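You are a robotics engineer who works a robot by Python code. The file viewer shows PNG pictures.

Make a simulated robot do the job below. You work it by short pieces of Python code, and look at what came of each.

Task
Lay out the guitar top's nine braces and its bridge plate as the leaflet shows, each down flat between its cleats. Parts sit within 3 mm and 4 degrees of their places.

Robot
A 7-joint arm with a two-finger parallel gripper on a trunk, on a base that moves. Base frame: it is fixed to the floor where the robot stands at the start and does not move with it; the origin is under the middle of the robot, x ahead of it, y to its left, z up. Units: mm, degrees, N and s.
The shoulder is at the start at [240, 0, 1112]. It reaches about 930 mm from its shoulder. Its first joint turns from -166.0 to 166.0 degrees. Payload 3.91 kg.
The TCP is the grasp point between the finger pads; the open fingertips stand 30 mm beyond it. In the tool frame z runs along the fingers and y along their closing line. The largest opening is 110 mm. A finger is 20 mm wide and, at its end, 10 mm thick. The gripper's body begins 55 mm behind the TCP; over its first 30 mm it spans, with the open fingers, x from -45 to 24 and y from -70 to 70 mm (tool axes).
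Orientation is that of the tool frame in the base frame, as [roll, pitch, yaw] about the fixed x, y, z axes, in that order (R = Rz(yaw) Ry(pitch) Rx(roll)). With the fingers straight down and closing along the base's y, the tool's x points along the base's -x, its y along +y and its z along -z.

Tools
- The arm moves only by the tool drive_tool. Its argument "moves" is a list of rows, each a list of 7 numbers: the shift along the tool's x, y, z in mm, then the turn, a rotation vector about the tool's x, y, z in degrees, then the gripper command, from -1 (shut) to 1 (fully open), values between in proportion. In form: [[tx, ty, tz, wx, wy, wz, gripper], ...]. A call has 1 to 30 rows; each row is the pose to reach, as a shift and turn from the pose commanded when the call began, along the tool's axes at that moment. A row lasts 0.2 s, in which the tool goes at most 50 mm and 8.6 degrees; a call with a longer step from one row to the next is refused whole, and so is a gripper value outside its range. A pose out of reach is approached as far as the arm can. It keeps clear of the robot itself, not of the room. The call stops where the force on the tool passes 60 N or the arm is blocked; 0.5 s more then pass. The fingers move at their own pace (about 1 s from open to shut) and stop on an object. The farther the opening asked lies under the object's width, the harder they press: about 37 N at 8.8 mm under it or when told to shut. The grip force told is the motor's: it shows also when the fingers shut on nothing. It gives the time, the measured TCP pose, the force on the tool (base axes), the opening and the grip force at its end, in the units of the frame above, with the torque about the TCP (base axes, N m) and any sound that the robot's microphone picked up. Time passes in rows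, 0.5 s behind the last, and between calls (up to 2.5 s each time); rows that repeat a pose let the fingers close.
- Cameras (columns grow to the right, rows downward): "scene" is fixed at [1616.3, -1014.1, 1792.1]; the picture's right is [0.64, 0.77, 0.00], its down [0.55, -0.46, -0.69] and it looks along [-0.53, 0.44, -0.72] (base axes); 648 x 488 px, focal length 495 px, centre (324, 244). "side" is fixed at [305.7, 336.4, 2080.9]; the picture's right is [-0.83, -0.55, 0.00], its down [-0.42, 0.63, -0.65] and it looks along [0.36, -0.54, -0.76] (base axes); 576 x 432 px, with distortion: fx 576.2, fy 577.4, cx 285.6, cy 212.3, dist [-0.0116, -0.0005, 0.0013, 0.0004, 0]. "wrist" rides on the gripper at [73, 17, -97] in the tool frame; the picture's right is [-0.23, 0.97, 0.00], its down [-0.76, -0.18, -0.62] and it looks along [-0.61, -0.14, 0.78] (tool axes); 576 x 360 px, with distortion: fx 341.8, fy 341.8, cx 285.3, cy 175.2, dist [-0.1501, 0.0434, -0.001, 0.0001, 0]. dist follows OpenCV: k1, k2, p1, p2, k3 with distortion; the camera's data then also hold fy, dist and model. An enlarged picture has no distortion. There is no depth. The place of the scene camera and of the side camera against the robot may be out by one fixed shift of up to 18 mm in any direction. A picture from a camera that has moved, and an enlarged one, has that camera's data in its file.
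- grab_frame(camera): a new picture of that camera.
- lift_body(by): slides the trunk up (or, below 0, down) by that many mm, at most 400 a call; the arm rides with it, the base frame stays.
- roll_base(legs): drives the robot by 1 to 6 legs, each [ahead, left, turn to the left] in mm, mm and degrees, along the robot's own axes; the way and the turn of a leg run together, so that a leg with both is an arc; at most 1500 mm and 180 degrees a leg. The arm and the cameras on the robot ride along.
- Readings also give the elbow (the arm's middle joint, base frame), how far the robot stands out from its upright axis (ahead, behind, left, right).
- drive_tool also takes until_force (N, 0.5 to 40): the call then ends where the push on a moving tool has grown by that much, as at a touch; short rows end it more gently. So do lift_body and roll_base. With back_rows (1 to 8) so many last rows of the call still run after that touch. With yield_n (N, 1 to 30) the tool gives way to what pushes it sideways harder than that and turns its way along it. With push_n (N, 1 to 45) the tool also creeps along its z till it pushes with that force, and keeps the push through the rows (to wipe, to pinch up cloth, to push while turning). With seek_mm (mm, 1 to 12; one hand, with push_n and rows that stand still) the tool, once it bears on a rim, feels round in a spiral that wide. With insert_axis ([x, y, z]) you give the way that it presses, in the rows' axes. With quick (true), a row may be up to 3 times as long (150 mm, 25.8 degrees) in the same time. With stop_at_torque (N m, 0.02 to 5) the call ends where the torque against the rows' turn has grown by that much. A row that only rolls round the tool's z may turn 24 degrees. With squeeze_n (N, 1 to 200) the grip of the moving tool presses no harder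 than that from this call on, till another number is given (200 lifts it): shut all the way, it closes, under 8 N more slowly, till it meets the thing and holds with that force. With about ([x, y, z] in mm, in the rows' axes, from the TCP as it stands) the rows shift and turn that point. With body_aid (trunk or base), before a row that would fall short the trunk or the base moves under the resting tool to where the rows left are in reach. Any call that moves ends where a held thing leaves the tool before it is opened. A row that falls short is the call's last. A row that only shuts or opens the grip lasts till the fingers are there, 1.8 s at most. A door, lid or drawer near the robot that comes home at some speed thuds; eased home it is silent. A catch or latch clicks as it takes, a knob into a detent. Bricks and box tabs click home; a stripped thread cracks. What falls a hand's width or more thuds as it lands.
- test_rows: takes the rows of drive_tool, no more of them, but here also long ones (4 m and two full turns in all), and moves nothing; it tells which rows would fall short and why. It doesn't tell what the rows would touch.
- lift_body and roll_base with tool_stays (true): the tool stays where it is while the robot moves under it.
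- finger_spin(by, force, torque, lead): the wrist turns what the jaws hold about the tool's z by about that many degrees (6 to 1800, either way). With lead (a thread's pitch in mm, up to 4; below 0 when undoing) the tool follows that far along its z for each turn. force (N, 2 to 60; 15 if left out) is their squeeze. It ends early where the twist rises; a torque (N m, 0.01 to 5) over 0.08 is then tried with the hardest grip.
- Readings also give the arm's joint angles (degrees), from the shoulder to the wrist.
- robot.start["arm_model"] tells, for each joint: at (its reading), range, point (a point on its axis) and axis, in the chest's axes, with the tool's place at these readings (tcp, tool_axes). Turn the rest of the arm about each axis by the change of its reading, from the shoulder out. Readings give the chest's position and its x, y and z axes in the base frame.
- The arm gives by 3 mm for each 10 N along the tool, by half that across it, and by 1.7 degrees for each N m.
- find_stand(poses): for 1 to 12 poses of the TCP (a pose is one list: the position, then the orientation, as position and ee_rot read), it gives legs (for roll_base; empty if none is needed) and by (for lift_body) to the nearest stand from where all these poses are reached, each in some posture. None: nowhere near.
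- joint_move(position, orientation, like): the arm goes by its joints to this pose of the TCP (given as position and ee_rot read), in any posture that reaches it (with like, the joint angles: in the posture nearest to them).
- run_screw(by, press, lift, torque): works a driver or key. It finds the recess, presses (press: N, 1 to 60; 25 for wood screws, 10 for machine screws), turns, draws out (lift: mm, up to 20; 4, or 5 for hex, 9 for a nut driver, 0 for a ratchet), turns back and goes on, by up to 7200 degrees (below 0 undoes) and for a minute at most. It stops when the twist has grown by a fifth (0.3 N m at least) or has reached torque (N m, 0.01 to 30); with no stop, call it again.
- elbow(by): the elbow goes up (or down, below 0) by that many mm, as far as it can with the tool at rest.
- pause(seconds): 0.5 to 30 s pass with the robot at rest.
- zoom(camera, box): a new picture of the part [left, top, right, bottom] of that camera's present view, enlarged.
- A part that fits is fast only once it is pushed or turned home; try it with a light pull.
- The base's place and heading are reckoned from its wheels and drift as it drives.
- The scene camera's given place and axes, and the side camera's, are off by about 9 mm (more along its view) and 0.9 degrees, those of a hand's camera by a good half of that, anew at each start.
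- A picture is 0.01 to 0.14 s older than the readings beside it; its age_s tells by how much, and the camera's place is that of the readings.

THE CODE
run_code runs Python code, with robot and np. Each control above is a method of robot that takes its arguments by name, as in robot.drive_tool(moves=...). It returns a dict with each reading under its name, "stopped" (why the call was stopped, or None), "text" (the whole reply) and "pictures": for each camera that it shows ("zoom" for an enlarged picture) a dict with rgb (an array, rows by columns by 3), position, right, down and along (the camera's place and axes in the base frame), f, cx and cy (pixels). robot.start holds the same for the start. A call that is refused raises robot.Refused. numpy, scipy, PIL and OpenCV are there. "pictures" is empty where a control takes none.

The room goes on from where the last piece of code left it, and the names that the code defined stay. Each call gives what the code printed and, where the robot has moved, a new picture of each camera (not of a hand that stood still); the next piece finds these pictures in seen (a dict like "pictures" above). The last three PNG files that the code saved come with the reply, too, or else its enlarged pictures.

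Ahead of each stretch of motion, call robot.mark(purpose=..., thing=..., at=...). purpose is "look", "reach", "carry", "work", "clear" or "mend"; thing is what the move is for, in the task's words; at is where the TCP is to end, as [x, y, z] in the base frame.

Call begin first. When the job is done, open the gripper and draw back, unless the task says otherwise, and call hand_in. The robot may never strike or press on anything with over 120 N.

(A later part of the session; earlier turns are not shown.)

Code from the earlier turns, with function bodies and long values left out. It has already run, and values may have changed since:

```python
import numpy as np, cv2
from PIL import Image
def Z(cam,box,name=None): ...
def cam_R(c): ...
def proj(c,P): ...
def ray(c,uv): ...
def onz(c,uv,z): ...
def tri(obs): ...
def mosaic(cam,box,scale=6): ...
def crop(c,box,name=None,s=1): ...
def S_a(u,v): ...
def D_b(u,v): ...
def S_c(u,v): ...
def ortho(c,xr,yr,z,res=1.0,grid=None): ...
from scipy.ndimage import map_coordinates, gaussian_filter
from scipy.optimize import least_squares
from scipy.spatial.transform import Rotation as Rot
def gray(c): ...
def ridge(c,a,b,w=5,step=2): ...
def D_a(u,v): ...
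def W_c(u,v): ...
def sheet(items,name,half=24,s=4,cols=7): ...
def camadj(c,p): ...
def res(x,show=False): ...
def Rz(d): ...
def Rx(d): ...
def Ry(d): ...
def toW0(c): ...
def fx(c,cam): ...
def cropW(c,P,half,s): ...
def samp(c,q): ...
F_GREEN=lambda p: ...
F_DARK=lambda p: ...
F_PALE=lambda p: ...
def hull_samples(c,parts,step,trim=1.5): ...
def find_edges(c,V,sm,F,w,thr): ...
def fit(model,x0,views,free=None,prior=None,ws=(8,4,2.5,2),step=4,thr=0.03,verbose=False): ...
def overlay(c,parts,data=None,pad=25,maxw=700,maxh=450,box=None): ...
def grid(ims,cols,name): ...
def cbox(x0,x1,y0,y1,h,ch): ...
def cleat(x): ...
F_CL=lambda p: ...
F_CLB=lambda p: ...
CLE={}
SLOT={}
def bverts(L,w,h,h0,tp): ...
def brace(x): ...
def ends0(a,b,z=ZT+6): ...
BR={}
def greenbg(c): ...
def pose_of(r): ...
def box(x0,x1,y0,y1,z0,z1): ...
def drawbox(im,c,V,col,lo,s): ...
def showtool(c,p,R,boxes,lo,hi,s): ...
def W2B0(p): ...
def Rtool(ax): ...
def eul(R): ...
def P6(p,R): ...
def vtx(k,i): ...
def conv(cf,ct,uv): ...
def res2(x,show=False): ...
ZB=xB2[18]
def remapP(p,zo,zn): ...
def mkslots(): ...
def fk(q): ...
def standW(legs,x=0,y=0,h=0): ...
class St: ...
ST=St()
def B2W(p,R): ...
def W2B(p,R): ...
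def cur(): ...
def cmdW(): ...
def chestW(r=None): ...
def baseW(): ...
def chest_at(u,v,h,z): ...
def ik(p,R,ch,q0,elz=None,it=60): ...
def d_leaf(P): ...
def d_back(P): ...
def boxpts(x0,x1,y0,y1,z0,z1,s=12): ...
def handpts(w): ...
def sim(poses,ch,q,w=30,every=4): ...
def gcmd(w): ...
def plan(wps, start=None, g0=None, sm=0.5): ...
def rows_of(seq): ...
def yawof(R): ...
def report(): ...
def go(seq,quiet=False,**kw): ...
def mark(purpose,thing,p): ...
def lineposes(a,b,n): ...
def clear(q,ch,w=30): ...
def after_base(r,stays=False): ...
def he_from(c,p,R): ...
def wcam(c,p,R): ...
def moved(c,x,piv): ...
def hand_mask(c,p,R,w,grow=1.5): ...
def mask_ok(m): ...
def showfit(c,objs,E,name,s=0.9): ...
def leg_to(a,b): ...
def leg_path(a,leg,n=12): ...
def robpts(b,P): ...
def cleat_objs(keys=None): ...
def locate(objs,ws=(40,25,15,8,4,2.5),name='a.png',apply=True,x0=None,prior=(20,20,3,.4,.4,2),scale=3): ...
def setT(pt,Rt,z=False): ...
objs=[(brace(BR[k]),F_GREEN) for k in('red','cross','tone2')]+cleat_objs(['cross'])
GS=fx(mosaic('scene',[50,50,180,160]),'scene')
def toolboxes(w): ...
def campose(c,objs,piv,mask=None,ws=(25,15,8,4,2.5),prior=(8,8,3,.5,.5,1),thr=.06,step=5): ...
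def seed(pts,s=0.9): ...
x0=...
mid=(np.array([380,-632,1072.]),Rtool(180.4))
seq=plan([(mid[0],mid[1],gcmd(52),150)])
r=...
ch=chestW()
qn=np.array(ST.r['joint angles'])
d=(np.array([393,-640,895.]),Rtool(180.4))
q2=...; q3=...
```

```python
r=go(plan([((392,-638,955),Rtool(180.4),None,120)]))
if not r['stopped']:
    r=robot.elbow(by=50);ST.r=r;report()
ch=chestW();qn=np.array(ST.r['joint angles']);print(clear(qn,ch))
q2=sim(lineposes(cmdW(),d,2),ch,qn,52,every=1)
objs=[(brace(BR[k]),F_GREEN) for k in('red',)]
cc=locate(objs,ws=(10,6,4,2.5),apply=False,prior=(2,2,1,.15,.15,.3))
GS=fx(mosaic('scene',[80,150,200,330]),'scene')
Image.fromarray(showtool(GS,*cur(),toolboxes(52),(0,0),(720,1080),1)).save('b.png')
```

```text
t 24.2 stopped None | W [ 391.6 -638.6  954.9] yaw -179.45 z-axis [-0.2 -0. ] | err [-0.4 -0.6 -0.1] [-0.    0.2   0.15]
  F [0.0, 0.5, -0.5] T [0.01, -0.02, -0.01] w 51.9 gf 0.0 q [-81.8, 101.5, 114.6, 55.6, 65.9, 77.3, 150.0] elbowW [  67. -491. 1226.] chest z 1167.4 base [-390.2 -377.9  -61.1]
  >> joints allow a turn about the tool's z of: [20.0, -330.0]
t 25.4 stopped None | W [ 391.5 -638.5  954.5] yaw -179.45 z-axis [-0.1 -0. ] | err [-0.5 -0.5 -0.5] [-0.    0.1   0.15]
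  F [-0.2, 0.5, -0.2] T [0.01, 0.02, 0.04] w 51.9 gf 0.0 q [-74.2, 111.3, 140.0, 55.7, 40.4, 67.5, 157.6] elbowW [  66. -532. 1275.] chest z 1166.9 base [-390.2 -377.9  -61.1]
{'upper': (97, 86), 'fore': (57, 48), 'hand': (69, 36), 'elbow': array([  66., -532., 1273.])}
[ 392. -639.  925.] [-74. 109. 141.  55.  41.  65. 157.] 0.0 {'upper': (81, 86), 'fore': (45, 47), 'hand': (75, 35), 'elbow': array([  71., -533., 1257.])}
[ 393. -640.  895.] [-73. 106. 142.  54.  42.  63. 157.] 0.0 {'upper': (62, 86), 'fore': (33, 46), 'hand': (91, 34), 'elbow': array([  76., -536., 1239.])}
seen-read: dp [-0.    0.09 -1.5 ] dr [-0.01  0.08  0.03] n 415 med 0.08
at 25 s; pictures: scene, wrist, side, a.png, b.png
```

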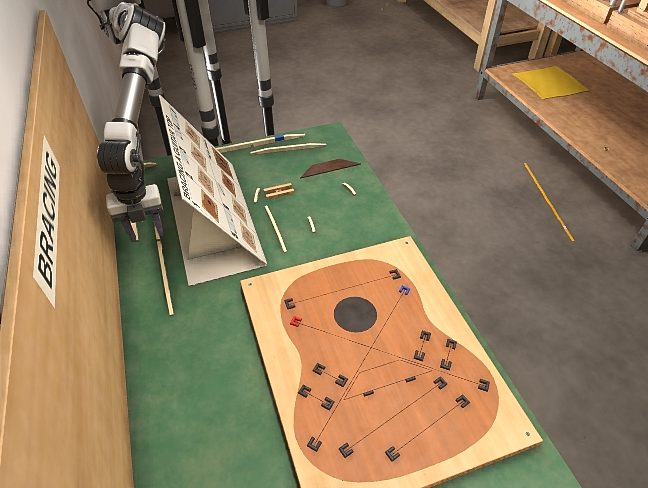

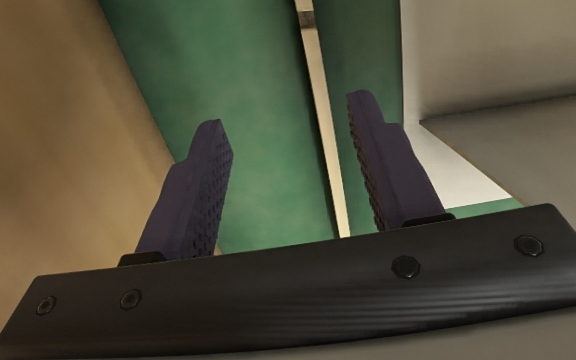

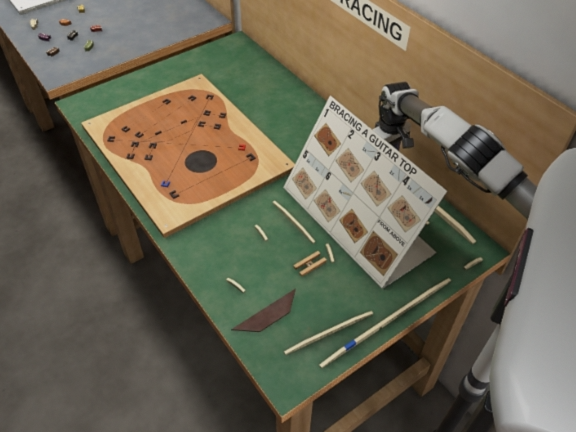

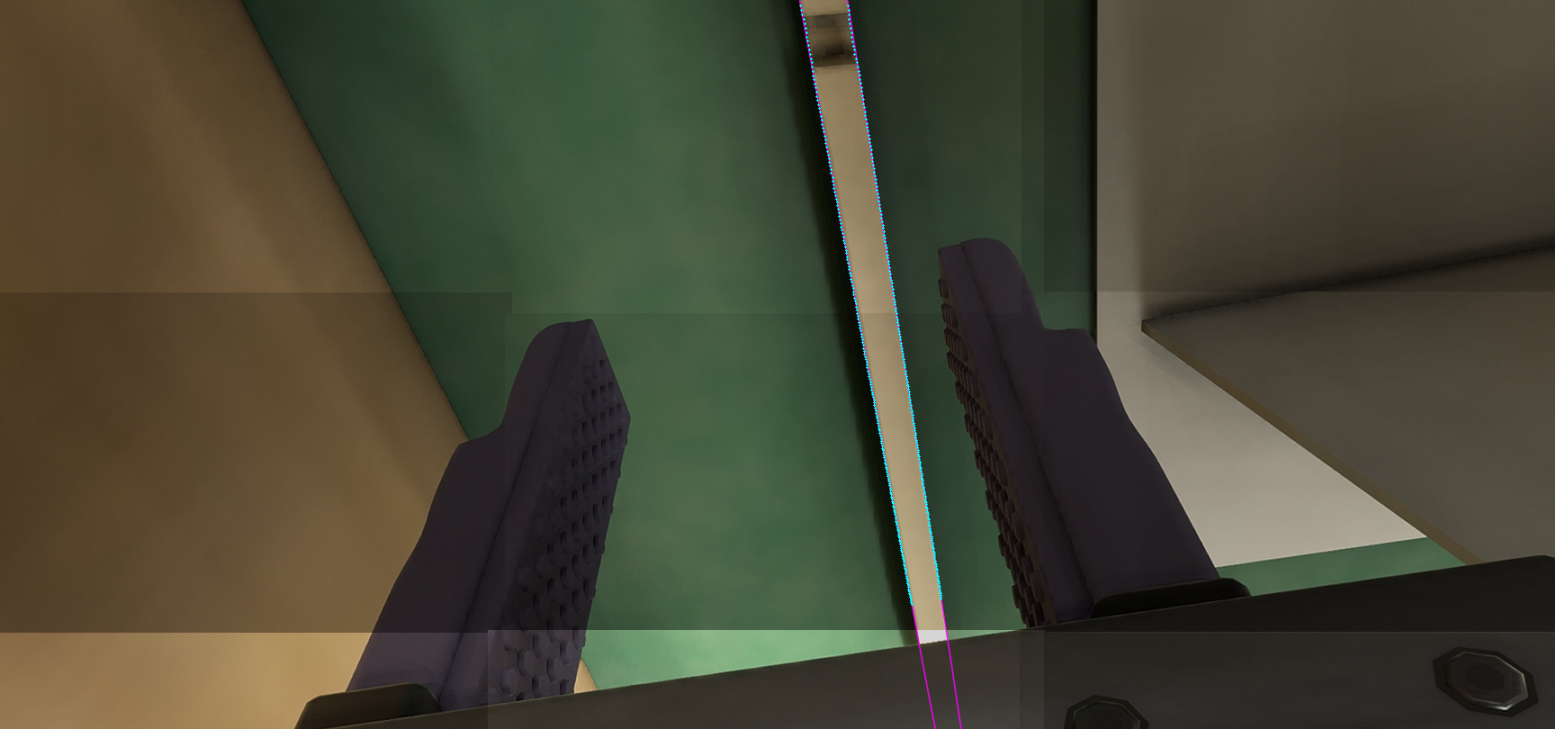

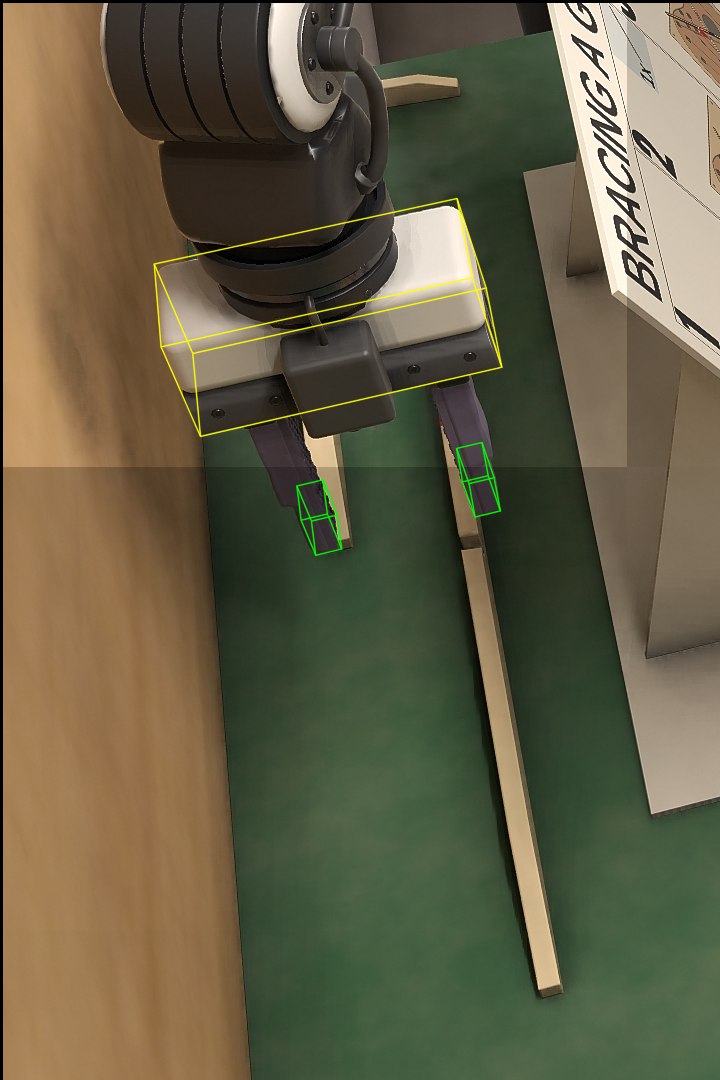

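```python
def close_rows(p,R,w0,w1=0,n=4,hold=2):
    return [(np.array(p,float),R,gcmd(w0+(w1-w0)*(i+1)/n)) for i in range(n)]+[(np.array(p,float),R,gcmd(w1))]*hold
pg=np.array([393,-637.5,896.]);Rg=Rtool(180.3)
r=go(plan([(pg,Rg,None,80)])+close_rows(pg,Rg,52,0,5,2))
print(clear(np.array(ST.r['joint angles']),chestW(),8))
GS=fx(mosaic('scene',[110,180,200,330]),'scene')
Image.fromarray(showtool(GS,*cur(),toolboxes(8),(0,0),(540,900),1.2)).save('b.png')
M=mosaic('wrist',[180,0,420,260],scale=4);crop(M,[0,0,960,1040],'a.png')
```

```text
t 29.6 stopped None | W [ 391.9 -636.2  894.8] yaw -179.55 z-axis [-0.1 -0. ] | err [-1.1  1.3 -1.2] [-0.    0.1   0.15]
  F [0.1, 0.5, 1.0] T [0.04, 0.0, 0.01] w 6.8 gf 37.0 q [-77.8, 102.0, 128.9, 54.6, 55.3, 67.8, 153.1] elbowW [  72. -511. 1218.] chest z 1165.1 base [-390.2 -377.9  -61.1]
  >> mean force: [-0.01, -0.04, 0.01]
  >> joints allow a turn about the tool's z of: [20.0, -330.0]
{'upper': (45, 86), 'fore': (12, 49), 'hand': (88, 37), 'elbow': array([  75., -511., 1218.])}
at 30 s; pictures: scene, wrist, side, b.png, a.png
```

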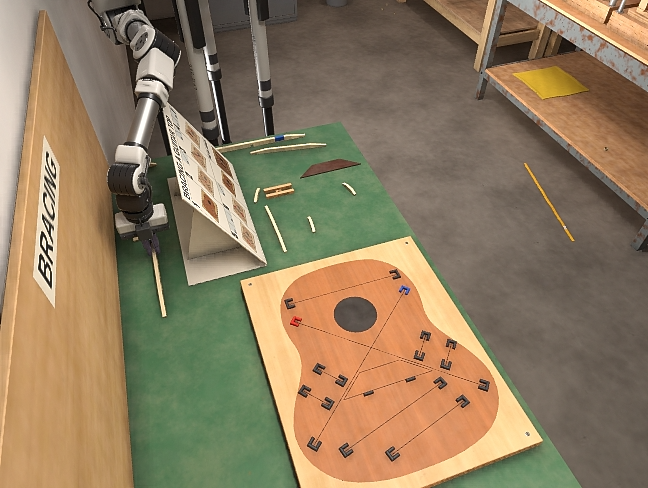

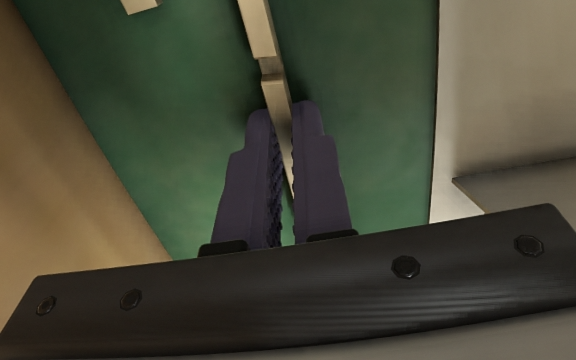

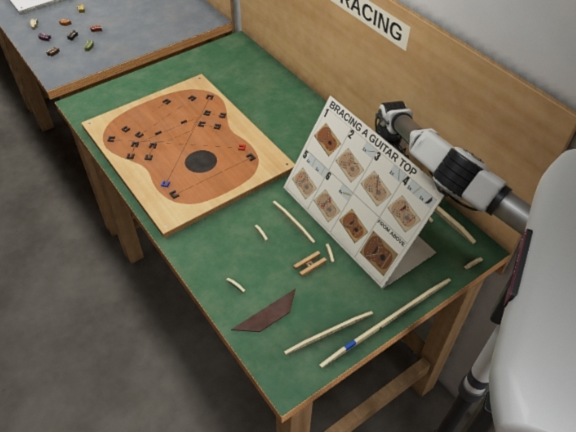

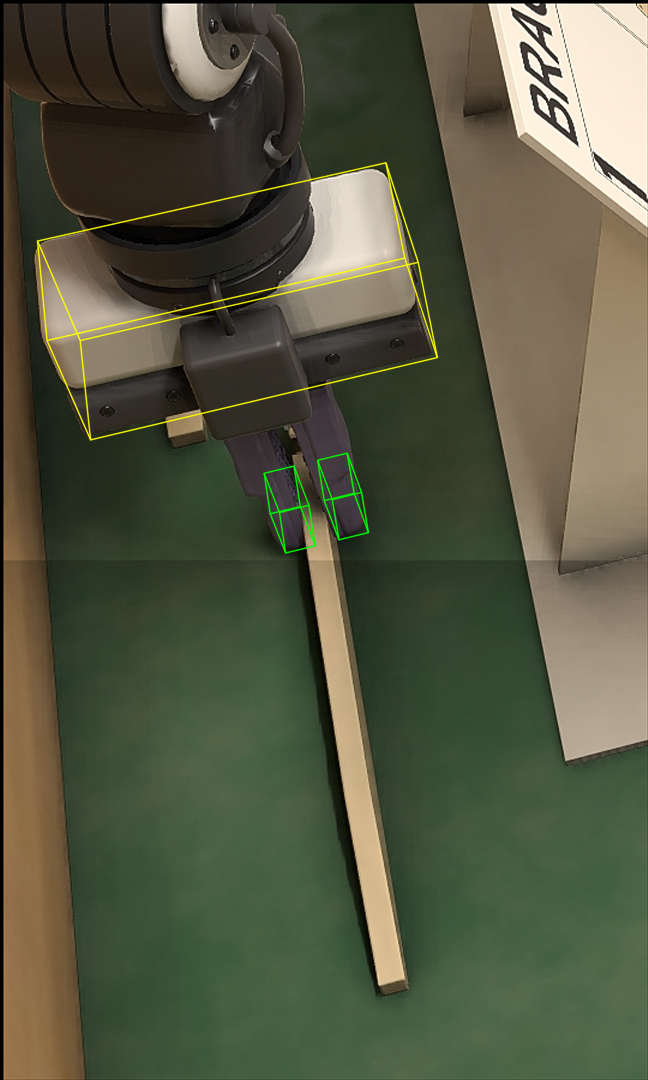

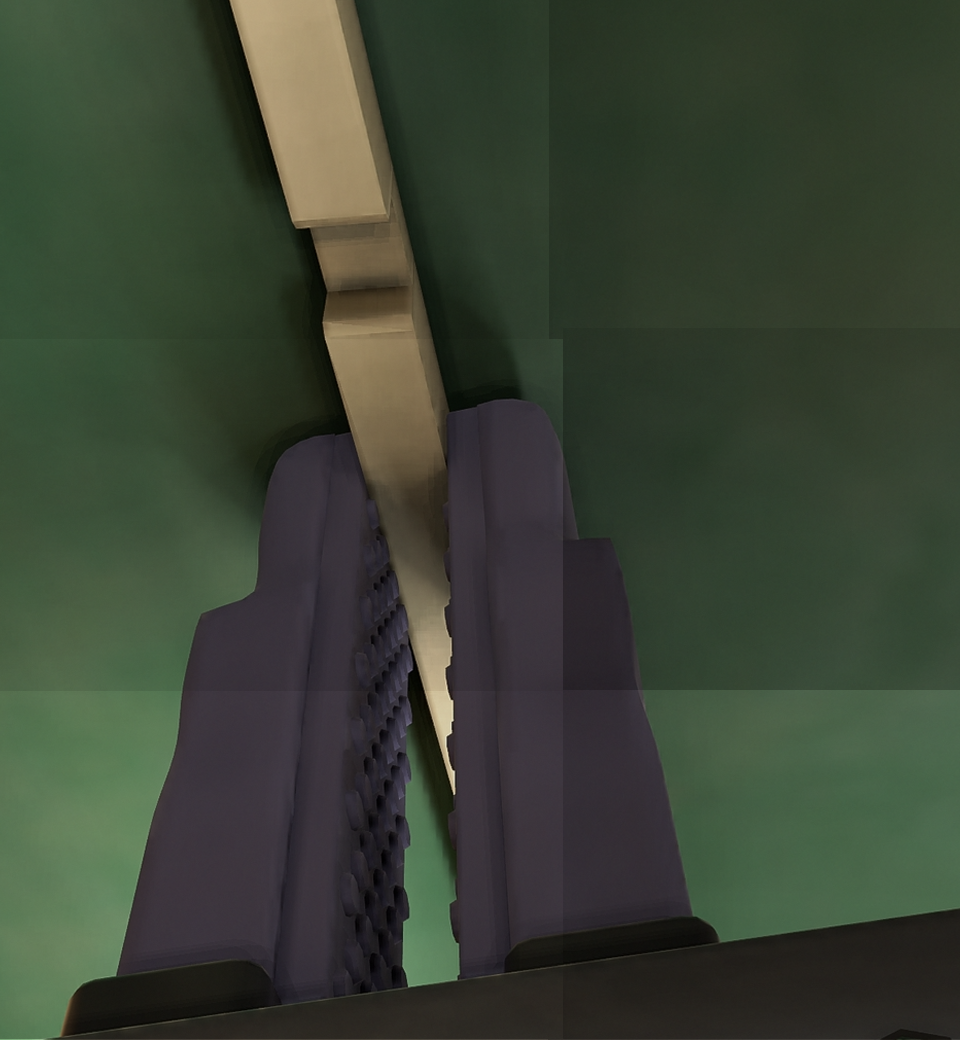

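```python
x=BR['red'].copy();x[1]=-637;x[3]=.4
mk=hand_mask(GS,*cur(),8,grow=4)
x,inf=fit(brace,x,[(GS,F_GREEN,lambda e,P:P[:,0]>410)],free=[0,1,3],ws=(8,4,2),thr=.06);print('red now',x.round(2),inf['med'],inf['n'])
def inhand(x,p,R):
    Rb=Rz(x[3])@Ry(x[4])@Rx(x[5]);return R.T@(x[:3]-p),R.T@Rb
HELD=inhand(x,*cmdW());print(HELD[0].round(2))
zc=fx(robot.zoom(camera='side',box=[310,80,350,110])['pictures']['zoom'],'side');print('leaflet corner expected px',proj(zc,[524.4,-530.8,1124.]))
slot=SLOT['red'];mark('carry','red X brace',[slot['c'][0],slot['c'][1],ZB+34])
seq=plan([((388,-637,1010),Rg,None,200),((300,-622,1200),Rg,None,210)],sm=.4)
q2=sim([s[:2] for s in seq],chestW(),ST.r['joint angles'],8,every=2)
r=go(seq)
```

```text
red now [ 392.74 -637.48  861.7     0.31    0.      0.    408.28    7.98   15.      5.     65.21] 0.2570351764651829 [182]
[ 0.26  0.03 34.3 ]
leaflet corner expected px [286.22896289 227.86851577]
[ 393. -637.  906.] [-78. 103. 129.  55.  55.  68. 153.] 0.0 {'upper': (51, 86), 'fore': (20, 48), 'hand': (83, 37), 'elbow': array([  74., -511., 1225.])}
[ 389. -637.  974.] [-79. 109. 126.  57.  53.  73. 153.] 0.0 {'upper': (91, 86), 'fore': (61, 48), 'hand': (66, 37), 'elbow': array([  63., -505., 1264.])}
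[ 369. -634. 1051.] [-83. 117. 123.  63.  50.  77. 152.] 0.0 {'upper': (144, 86), 'fore': (117, 52), 'hand': (45, 41), 'elbow': array([  41., -492., 1313.])}
[ 335. -628. 1125.] [-90. 124. 115.  69.  49.  83. 149.] 0.0 {'upper': (191, 86), 'fore': (178, 58), 'hand': (68, 46), 'elbow': array([  10., -470., 1354.])}
[ 305. -623. 1190.] [-96. 124. 100.  72.  55.  92. 145.] 0.0 {'upper': (209, 86), 'fore': (214, 87), 'hand': (83, 52), 'elbow': array([  -8., -443., 1361.])}
[ 300. -622. 1200.] [-97. 124.  98.  72.  55.  94. 145.] 0.0 {'upper': (211, 86), 'fore': (218, 88), 'hand': (87, 52), 'elbow': array([ -10., -440., 1362.])}
t 32.1 stopped None | W [ 298.5 -622.9 1199.5] yaw -179.65 z-axis [-0.1 -0. ] | err [-1.5 -0.9 -0.5] [-0.    0.1   0.05]
  F [-0.1, 1.2, -0.2] T [0.0, -0.04, -0.03] w 6.8 gf 37.0 q [-96.8, 112.1, 81.3, 72.3, 70.9, 104.4, 139.0] elbowW [  17. -422. 1305.] chest z 1164.2 base [-390.2 -377.9  -61.1]
  >> joints allow a turn about the tool's z of: [30.0, -10.0]
at 32 s; pictures: scene, wrist, side, 277_zoom.png
```

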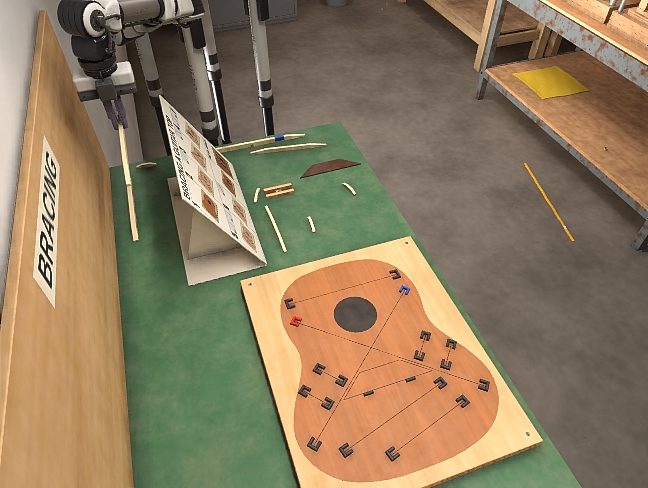

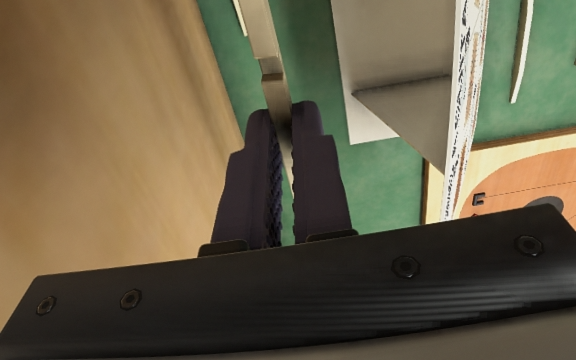

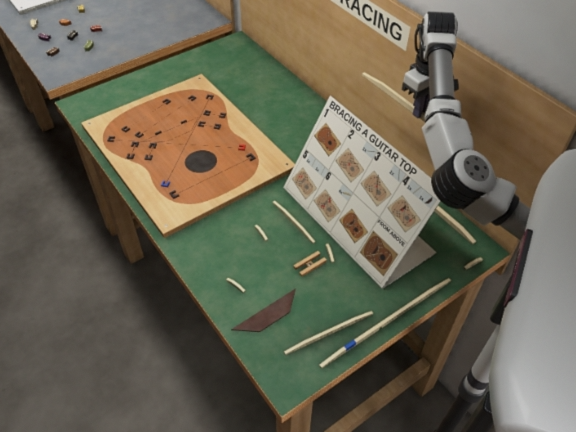

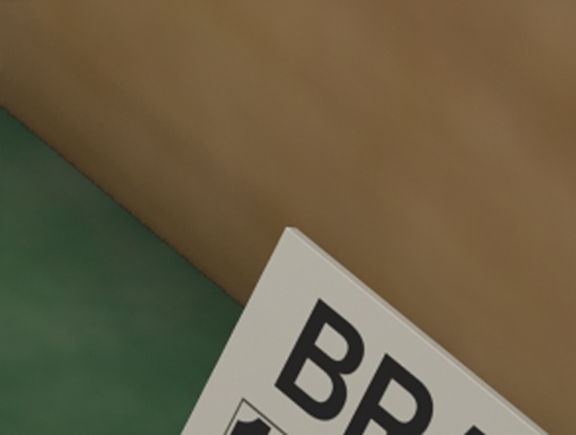

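```python
def route(pts,show=True):
    a=baseW();rel=Rz(-a[2])@(cur()[0]-[a[0],a[1],0]);legs=[]
    for b in pts:
        l=leg_to(a,np.array(b,float));legs.append(l);P=np.array(leg_path(a,l,20))
        dl=np.hypot(np.maximum(0,np.maximum(20-P[:,0],P[:,0]-80)),np.maximum(0,np.maximum(-38-P[:,1],0)+np.maximum(P[:,1]+38,0)*1)*(P[:,1]>-38)).min()-340
        H=np.array([Rz(x[2])@rel+[x[0],x[1],0] for x in P])
        if show: print(np.round(l,1),'leg clearance',round(dl),'min v',P[:,1].min().round(),'hand',H[9].round(0),H[-1].round(0),'hand min v',H[:,1].min().round())
        a=np.array(b,float)
    return legs
legs=route([(-385,130,-61),(-150,365,-72),(430,350,-89)])
after_base(robot.roll_base(legs=legs))
```

```text
[-442.   250.3    0.1] leg clearance 67 min v -353.0 hand [ 302. -368. 1200.] [ 304. -113. 1200.] hand min v -597.0
[-122.   309.7  -11. ] leg clearance 73 min v 143.0 hand [ 390.  -55. 1200.] [ 480.   -5. 1200.] hand min v -107.0
[110.9 571.7 -17. ] leg clearance 76 min v 350.0 hand [ 709.  -80. 1200.] [ 924. -188. 1200.] hand min v -188.0
t 43.4 stopped None | W [ 956.  -183.8 1199.8] yaw 152.25 z-axis [-0.27  0.14] | err [0. 0. 0.] [0. 0. 0.]
  F [0.0, 0.2, -0.6] T [-0.01, -0.01, 0.02] w 6.8 gf 36.8 q [-95.9, 107.9, 76.0, 72.2, 76.3, 108.4, 137.8] elbowW [ 809.  125. 1282.] chest z 1164.8 base [465.9 358.7 -89. ]
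at 43 s; pictures: scene, wrist, side
```

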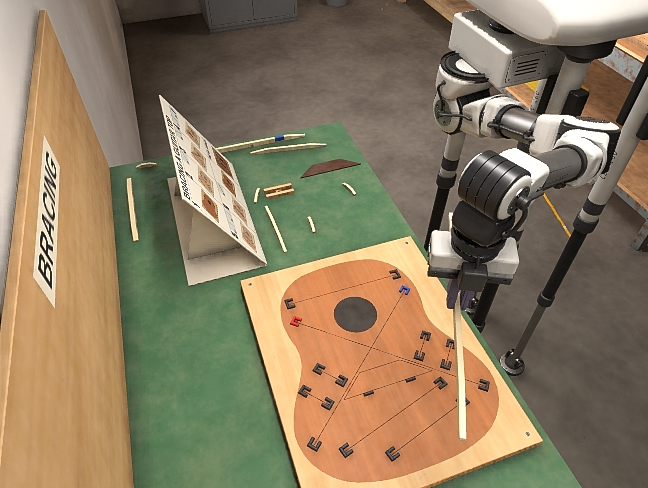

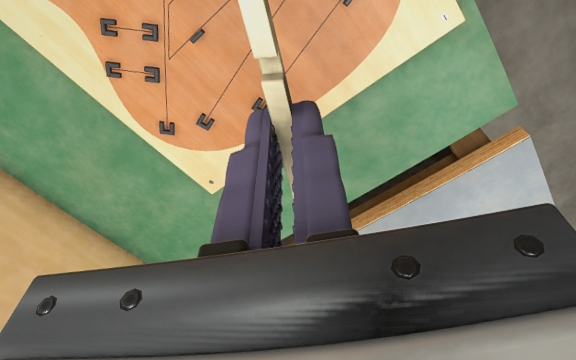

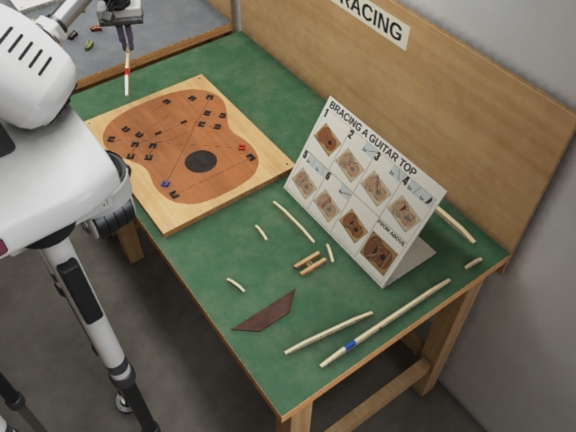

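```python
def cleat_c(k,e):
    x=CLE[k][e];return np.array([x[0],x[1],ZB+3])+Rz(x[2])@[2,0,0]
def seed0(pts,pic=None):
    p,R=cur();c=wcam(pic or seen['wrist'],p,R);P=np.array([a for a,b in pts]);uv=np.array([b for a,b in pts],float)
    r=least_squares(lambda y:np.r_[(proj(moved(c,y,p),P)-uv).ravel()/1.,y/np.array([80,80,2,.3,.3,5])],np.zeros(6));print('seed',r.x.round(2),np.abs(r.fun).max().round(1));return r.x
x0=seed0([(cleat_c('blue',1),(167,128)),(cleat_c('tone1',1),(204,121)),(cleat_c('fD',0),(113,70)),(cleat_c('fD',1),(153,74)),(cleat_c('fC',0),(108,28)),(cleat_c('fC',1),(151,30)),(np.array([1090.1,-39.3,880.9]),(445,17))])
cc=locate(cleat_objs(['blue','tone1','fC','fD','tone2']),ws=(8,4,2.5),x0=x0)
print(baseW().round(1));report()
```

```text
seed [ 3.87 10.28  0.52 -0.13 -0.01  1.  ] 1.8
seen-read: dp [ 4.13  9.52 -0.03] dr [0.1  0.06 0.97] n 661 med 0.11
[460.9 359.9 -88.1]
t 43.4 stopped None | W [ 960.1 -174.3 1199.8] yaw 153.22 z-axis [-0.27  0.14] | err [0. 0. 0.] [0. 0. 0.]
  F [0.0, 0.2, -0.6] T [-0.01, -0.01, 0.02] w 6.8 gf 36.8 q [-95.9, 107.9, 76.0, 72.2, 76.3, 108.4, 137.8] elbowW [ 808.  132. 1282.] chest z 1164.8 base [460.9 359.9 -88.1]
at 43 s; pictures: a.png
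```

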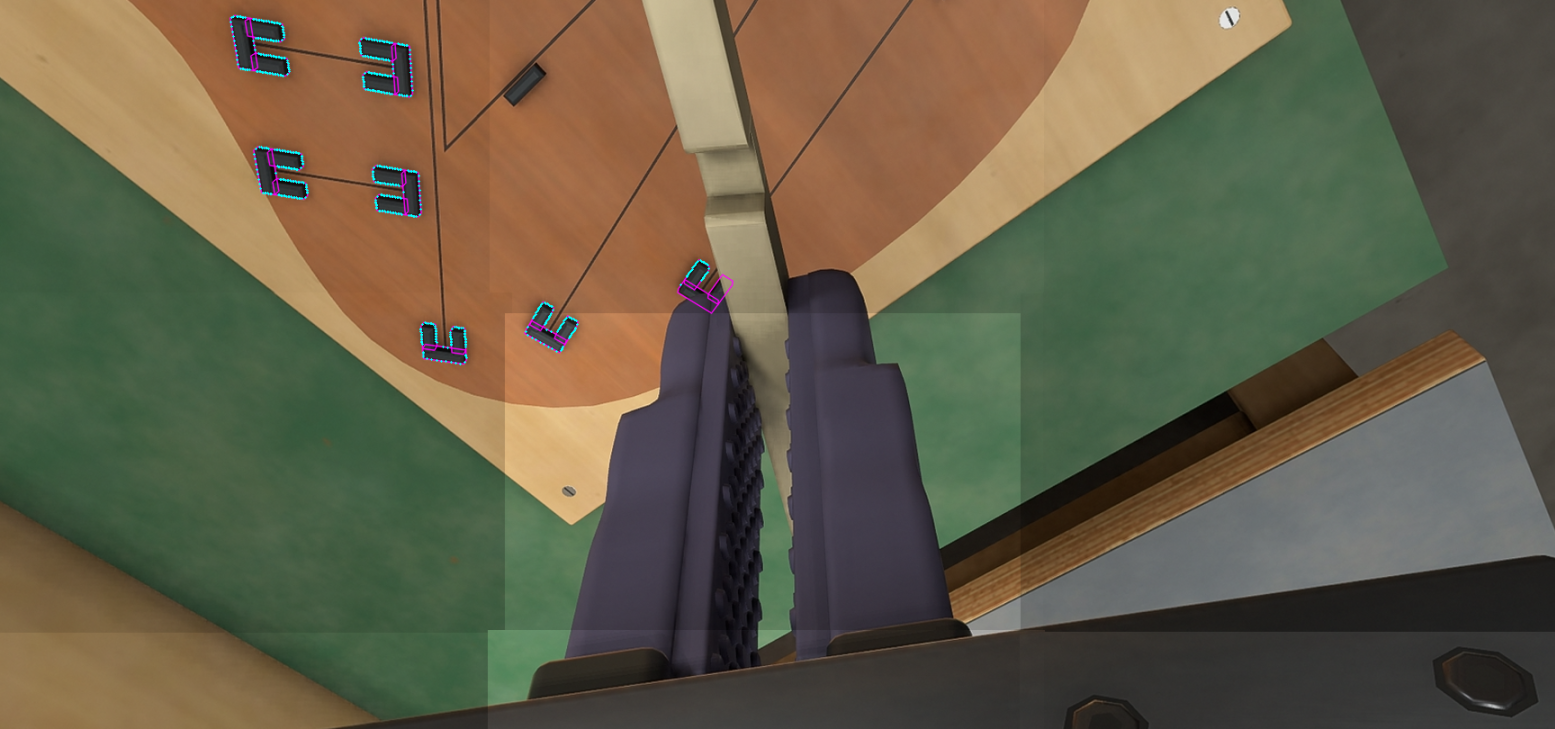

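```python
def tool_for(c,ang,z,held=None):
    t,Rh=held or HELD;Rt=Rz(ang)@Rh.T;return np.array([c[0],c[1],z])-Rt@t,Rt
def held_x(p,R,dims,held=None):
    t,Rh=held or HELD;e=Rot.from_matrix(R@Rh).as_euler('ZYX',degrees=True);return np.r_[p+R@t,e,dims]
slot=SLOT['red'];ph,Rh=tool_for(slot['c'],slot['ang'],ZB+13)
seq=plan([(ph+[0,0,45],Rh,None,210),(ph,Rh,None,90)])
print(len(seq),robot.test_rows(moves=rows_of(seq))['text'])
q2=sim([s[:2] for s in seq],chestW(),ST.r['joint angles'],8,every=5)
mark('carry','red X brace',ph-[0,0,13])
r=go(seq)
def look_board(box_s=(270,240,520,475),box_d=(95,80,275,215)):
    return fx(mosaic('scene',list(box_s)),'scene'),fx(mosaic('side',list(box_d)),'side')
VS,VD=look_board()
xh=held_x(*cmdW(),BR['red'][6:])
Image.fromarray(overlay(VS,brace(xh),maxw=1400,maxh=700,pad=60)).save('a.png');Image.fromarray(overlay(VD,brace(xh),maxw=1400,maxh=500,pad=60)).save('b.png')
```

```text
15 every row is in reach
[ 958. -175. 1195.] [-96. 108.  76.  73.  76. 108. 136.] 0.0 {'upper': (525, 793), 'fore': (580, 516), 'hand': (512, 494), 'elbow': array([ 806.,  130., 1282.])}
[ 907. -194. 1091.] [-99. 102.  83.  90.  78.  97.  90.] 0.0 {'upper': (525, 793), 'fore': (493, 492), 'hand': (411, 477), 'elbow': array([ 816.,  152., 1244.])}
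[ 854. -213.  979.] [-98.  96.  92. 101.  84.  86.  44.] 0.0 {'upper': (525, 793), 'fore': (403, 472), 'hand': (306, 440), 'elbow': array([ 823.,  146., 1203.])}
[ 849. -215.  928.] [-98.  93.  97. 101.  89.  83.  39.] 0.0 {'upper': (525, 793), 'fore': (381, 470), 'hand': (284, 435), 'elbow': array([ 825.,  143., 1178.])}
t 46.7 stopped None | W [ 849.2 -215.3  927.7] yaw -131.18 z-axis [ 0.29 -0.12] | err [ 0.  -0.2 -0.4] [-0.12 -0.29 -0.11]
  F [-0.4, -0.5, -1.1] T [0.0, 0.0, -0.02] w 6.8 gf 37.0 q [-97.7, 92.9, 97.1, 101.6, 88.8, 82.5, 39.2] elbowW [ 829.  142. 1179.] chest z 1164.8 base [461.2 359.8 -88.1]
  >> joints allow a turn about the tool's z of: [130.0, -210.0]
at 47 s; pictures: scene, wrist, side, a.png, b.png
```

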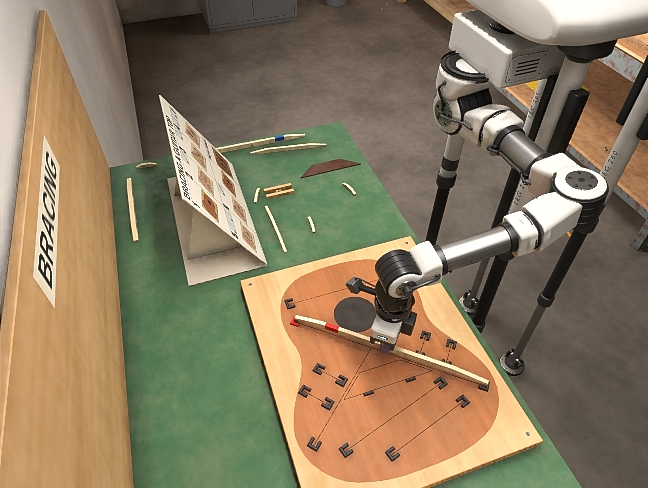

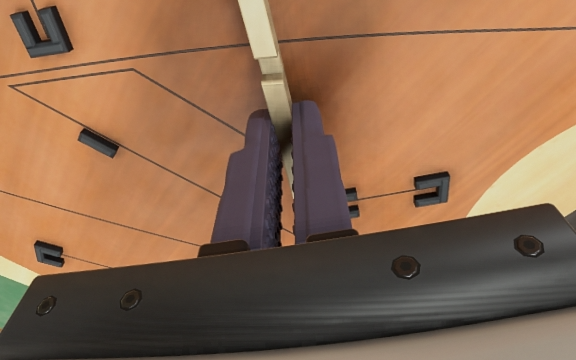

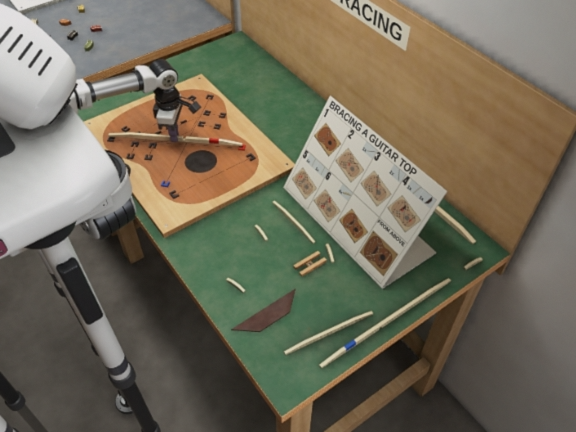

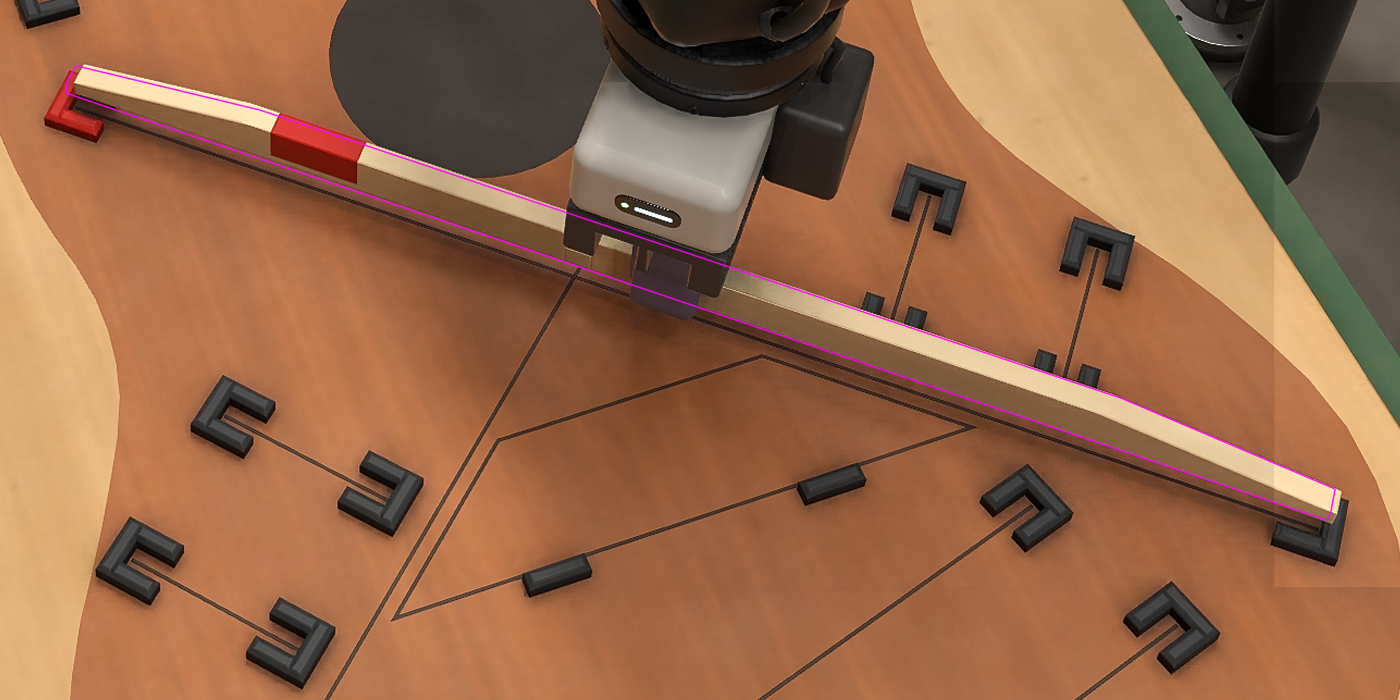

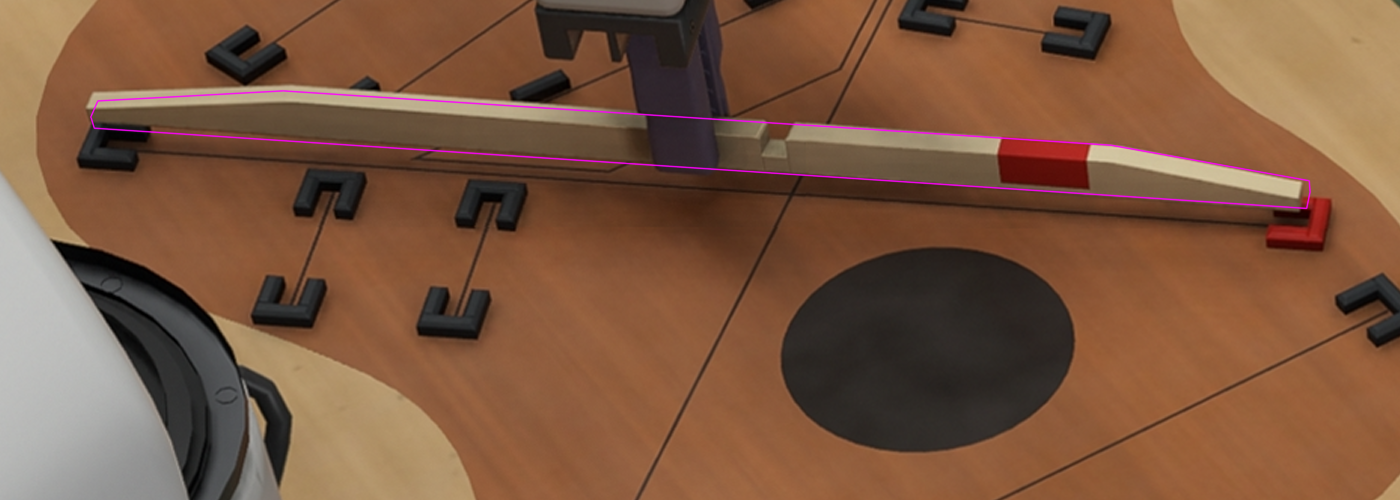

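```python
def F_BR(p):
    f=(p[...,1]-p[...,0])/(p[...,0]+p[...,1]+8);g=np.clip((p[...,0]-55)/35,0,1)*np.clip((p[...,0]-p[...,2])/12,0,1)
    return np.maximum(f,-.3)*g-.3*(1-g)
def tool_mask(c,p,R,w,grow=3):
    m=np.zeros(c['rgb'].shape[:2],np.uint8);g=grow
    for B in [box(-10-g,10+g,-w/2-11-g,w/2+11+g,5,30+g),box(-12-g,12+g,-w/2-16-g,w/2+16+g,-55,12),box(-24-g,24+g,-55-g,55+g,-100-g,-55+g),box(-45-g,-24,-15-g,15+g,-100,-58+g),box(-40,40,-40,40,-245,-100),box(25,103,-3,38,-130,-85)]:
        cv2.fillConvexPoly(m,cv2.convexHull(proj(c,B@R.T+p).astype(np.int32)),1)
    return m
def arm_mask(c,m=None):
    m=np.zeros(c['rgb'].shape[:2],np.uint8) if m is None else m;ch=chestW();Wp=fk(np.array(ST.r['joint angles']))[2]@ch[1].T+ch[0]
    for a,b,rad in((Wp[1],Wp[3],62),(Wp[3],Wp[4],58),(Wp[4],Wp[5],42),(Wp[5],Wp[6],52),(Wp[0],Wp[1],95)):
        for s in np.linspace(0,1,14):
            P=a+s*(b-a);dd=(P-c['position'])@c['along']
            if dd>100: cv2.circle(m,tuple(np.clip(proj(c,P),-1e5,1e5).astype(int).tolist()),int(rad*c['f']/dd),1,-1)
    return m
def ends_of(x):
    R=Rz(x[3])@Ry(x[4])@Rx(x[5]);return [x[:3]+R@[s*x[6]/2,0,0] for s in(-1,1)]
def slot_err(x,k):
    s=SLOT[k];R=Rz(s['ang']);o=np.array([*s['c'],ZB]);e=[R.T@(P-o) for P in ends_of(x)];e.sort(key=lambda v:v[0])
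    print(f'  {k}: along {(e[0][0]+e[1][0])/2:.2f}  across ends {e[0][1]:.2f} {e[1][1]:.2f}  height ends {e[0][2]:.2f} {e[1][2]:.2f}  roll {x[5]:.1f}  L {x[6]:.2f} of {s["L"]:.2f}')
def endviews(c,x,half=40,w=330,h=250,E=None):
    return [overlay(c,brace(x),E,maxw=w,maxh=h,box=np.r_[proj(c,P+[0,0,3])-[half*w/h,half],proj(c,P+[0,0,3])+[half*w/h,half]]) for P in ends_of(x)]
def fit_brace(x0,views,free=(0,1,2,3,4,5),prior=(3,3,2,1,1,2,1,.2,.3,.3,2),ws=(10,6,4,2.5,2),name='a.png',hand=True,F=None,extra=None):
    p,R=cur();vs=[]
    for c in views:
        m=arm_mask(c,tool_mask(c,p,R,ST.r['width'])) if hand else np.zeros(c['rgb'].shape[:2],np.uint8)
        if extra is not None:
            for V in extra: cv2.fillConvexPoly(m,cv2.convexHull(proj(c,V).astype(np.int32)),1)
        vs.append((c,F or F_BR,mask_ok(m)))
    x,inf=fit(brace,x0,vs,free=list(free),prior=prior,ws=ws,thr=.04);print('fit',x.round(2),round(inf['med'],2),inf['n'],inf.get('sd',np.zeros(1)).round(2))
    if name: grid(sum([endviews(c,x,E=d[2]) for c,d in zip(views,inf['data'])],[]),4,name)
    return x
x=fit_brace(xh,[VS,VD],free=(0,1,2,3,4,5,6,8,9,10));slot_err(x,'red')
```

```text
fit [ 852.84 -215.8   892.77   48.7    -0.38  -12.28  406.72    7.98   17.52    9.25   72.41] 0.15 [489, 313] [0.04 0.04 0.03 0.01 0.01 0.19 0.1  0.04 0.07 0.62]
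  red: along 2.17  across ends -2.33 -4.10  height ends 10.61 13.30  roll -12.3  L 406.72 of 408.41
at 47 s; pictures: a.png
```

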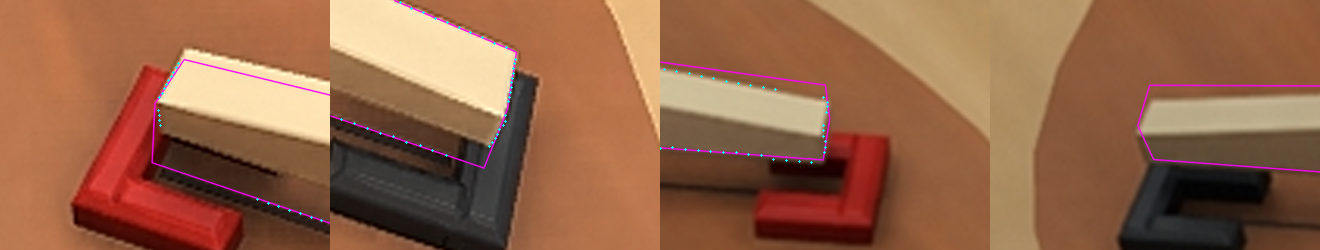

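```python
def tops(x):
    V=brace(x)[0];return [V[[2,3,9,8]],V[[3,4,10,9]],V[[4,5,11,10]]]
F_TOP=lambda p:np.log(p[...,2]+25)
def fit_top(x0,views,free=(0,1,2,3,4),prior=(3,3,2,1,1,2,1,.2,.3,.3,2),ws=(10,6,4,2.5,2),name='a.png',hand=True,extra=None,thr=.08,half=40):
    p,R=cur();vs=[]
    for c in views:
        m=np.zeros(c['rgb'].shape[:2],np.uint8)
        if hand: m=hand_mask(c,*c['tool'],ST.r['width']) if 'tool' in c else arm_mask(c,tool_mask(c,p,R,ST.r['width']))
        if extra is not None:
            for V in extra: cv2.fillConvexPoly(m,cv2.convexHull(proj(c,V).astype(np.int32)),1)
        vs.append((c,F_TOP,mask_ok(m)))
    x,inf=fit(tops,x0,vs,free=list(free),prior=prior,ws=ws,thr=thr);print('fit',x.round(2),round(inf['med'],2),inf['n'],inf.get('sd',np.zeros(1)).round(2))
    if name: grid(sum([endviews(c,x,E=d[2],half=half) for c,d in zip(views,inf['data'])],[]),4,name)
    return x
x0=xh.copy();x0[:2]+=2*np.array([.657,.754]);x0[4]=-.3
x=fit_top(x0,[VS,VD],free=(0,1,2,3,4,6,7,8,10));slot_err(x,'red')
```

```text
fit [ 850.3  -213.87  895.08   48.56   -0.2     0.    407.51    8.09   14.96    5.     65.5 ] 0.22 [533, 307] [0.03 0.03 0.07 0.01 0.01 0.09 0.02 0.07 0.73]
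  red: along 1.96  across ends 1.38 -1.43  height ends 13.55 14.97  roll 0.0  L 407.51 of 408.41
at 47 s; pictures: a.png
```

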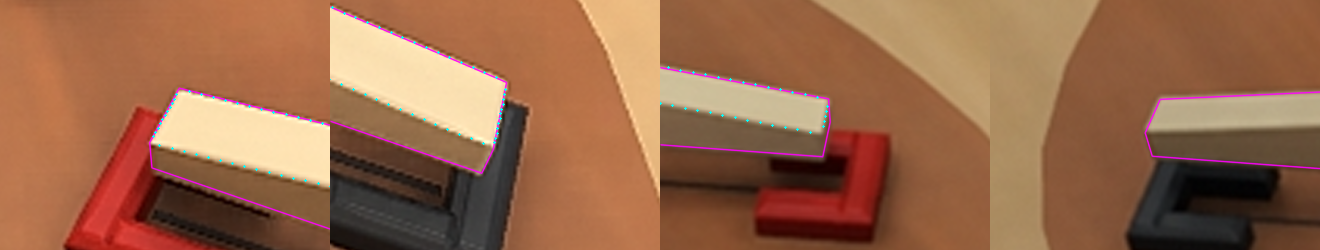

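```python
DIM={'red':x[6:].copy()}
HELD=inhand(x,*cmdW());print(HELD[0].round(2))
ph,Rh=tool_for(slot['c'],slot['ang'],ZB+7.5)
r=go(plan([(ph,Rh,None,20)],sm=.3))
VS,VD=look_board()
_am=arm_mask
def arm_mask(c,m=None):
    m=np.zeros(c['rgb'].shape[:2],np.uint8) if m is None else m;ch=chestW();Wp=fk(np.array(ST.r['joint angles']))[2]@ch[1].T+ch[0]
    for a,b,rad in((Wp[1],Wp[3],45),(Wp[3],Wp[4],48),(Wp[4],Wp[5],33),(Wp[5],Wp[6],45)):
        for s in np.linspace(0,1,14):
            P=a+s*(b-a);dd=(P-c['position'])@c['along']
            if dd>100: cv2.circle(m,tuple(np.clip(proj(c,P),-1e5,1e5).astype(int).tolist()),int(rad*c['f']/dd),1,-1)
    return m
x=fit_top(held_x(*cmdW(),DIM['red']),[VS,VD],ws=(6,4,2.5,2));slot_err(x,'red')
```

```text
[-1.69 -0.   33.04]
t 47.9 stopped None | W [ 847.5 -217.2  922.3] yaw -130.68 z-axis [ 0.22 -0.05] | err [-0.5 -0.6  0.9] [ 0.1  -0.35 -0.01]
  F [0.1, -0.7, 0.0] T [0.0, 0.02, 0.0] w 6.8 gf 37.0 q [-97.3, 92.5, 97.6, 101.6, 89.3, 82.0, 38.4] elbowW [ 826.  141. 1174.] chest z 1164.8 base [461.2 359.8 -88.1]
  >> joints allow a turn about the tool's z of: [130.0, -210.0]
fit [ 848.83 -215.75  888.5    49.     -0.21    0.    407.51    8.09   14.96    5.     65.5 ] 0.24 [529, 343] [0.03 0.03 0.02 0.01 0.01]
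  red: along -0.42  across ends -0.33 0.04  height ends 6.93 8.43  roll 0.0  L 407.51 of 408.41
at 48 s; pictures: scene, wrist, side, a.png
```

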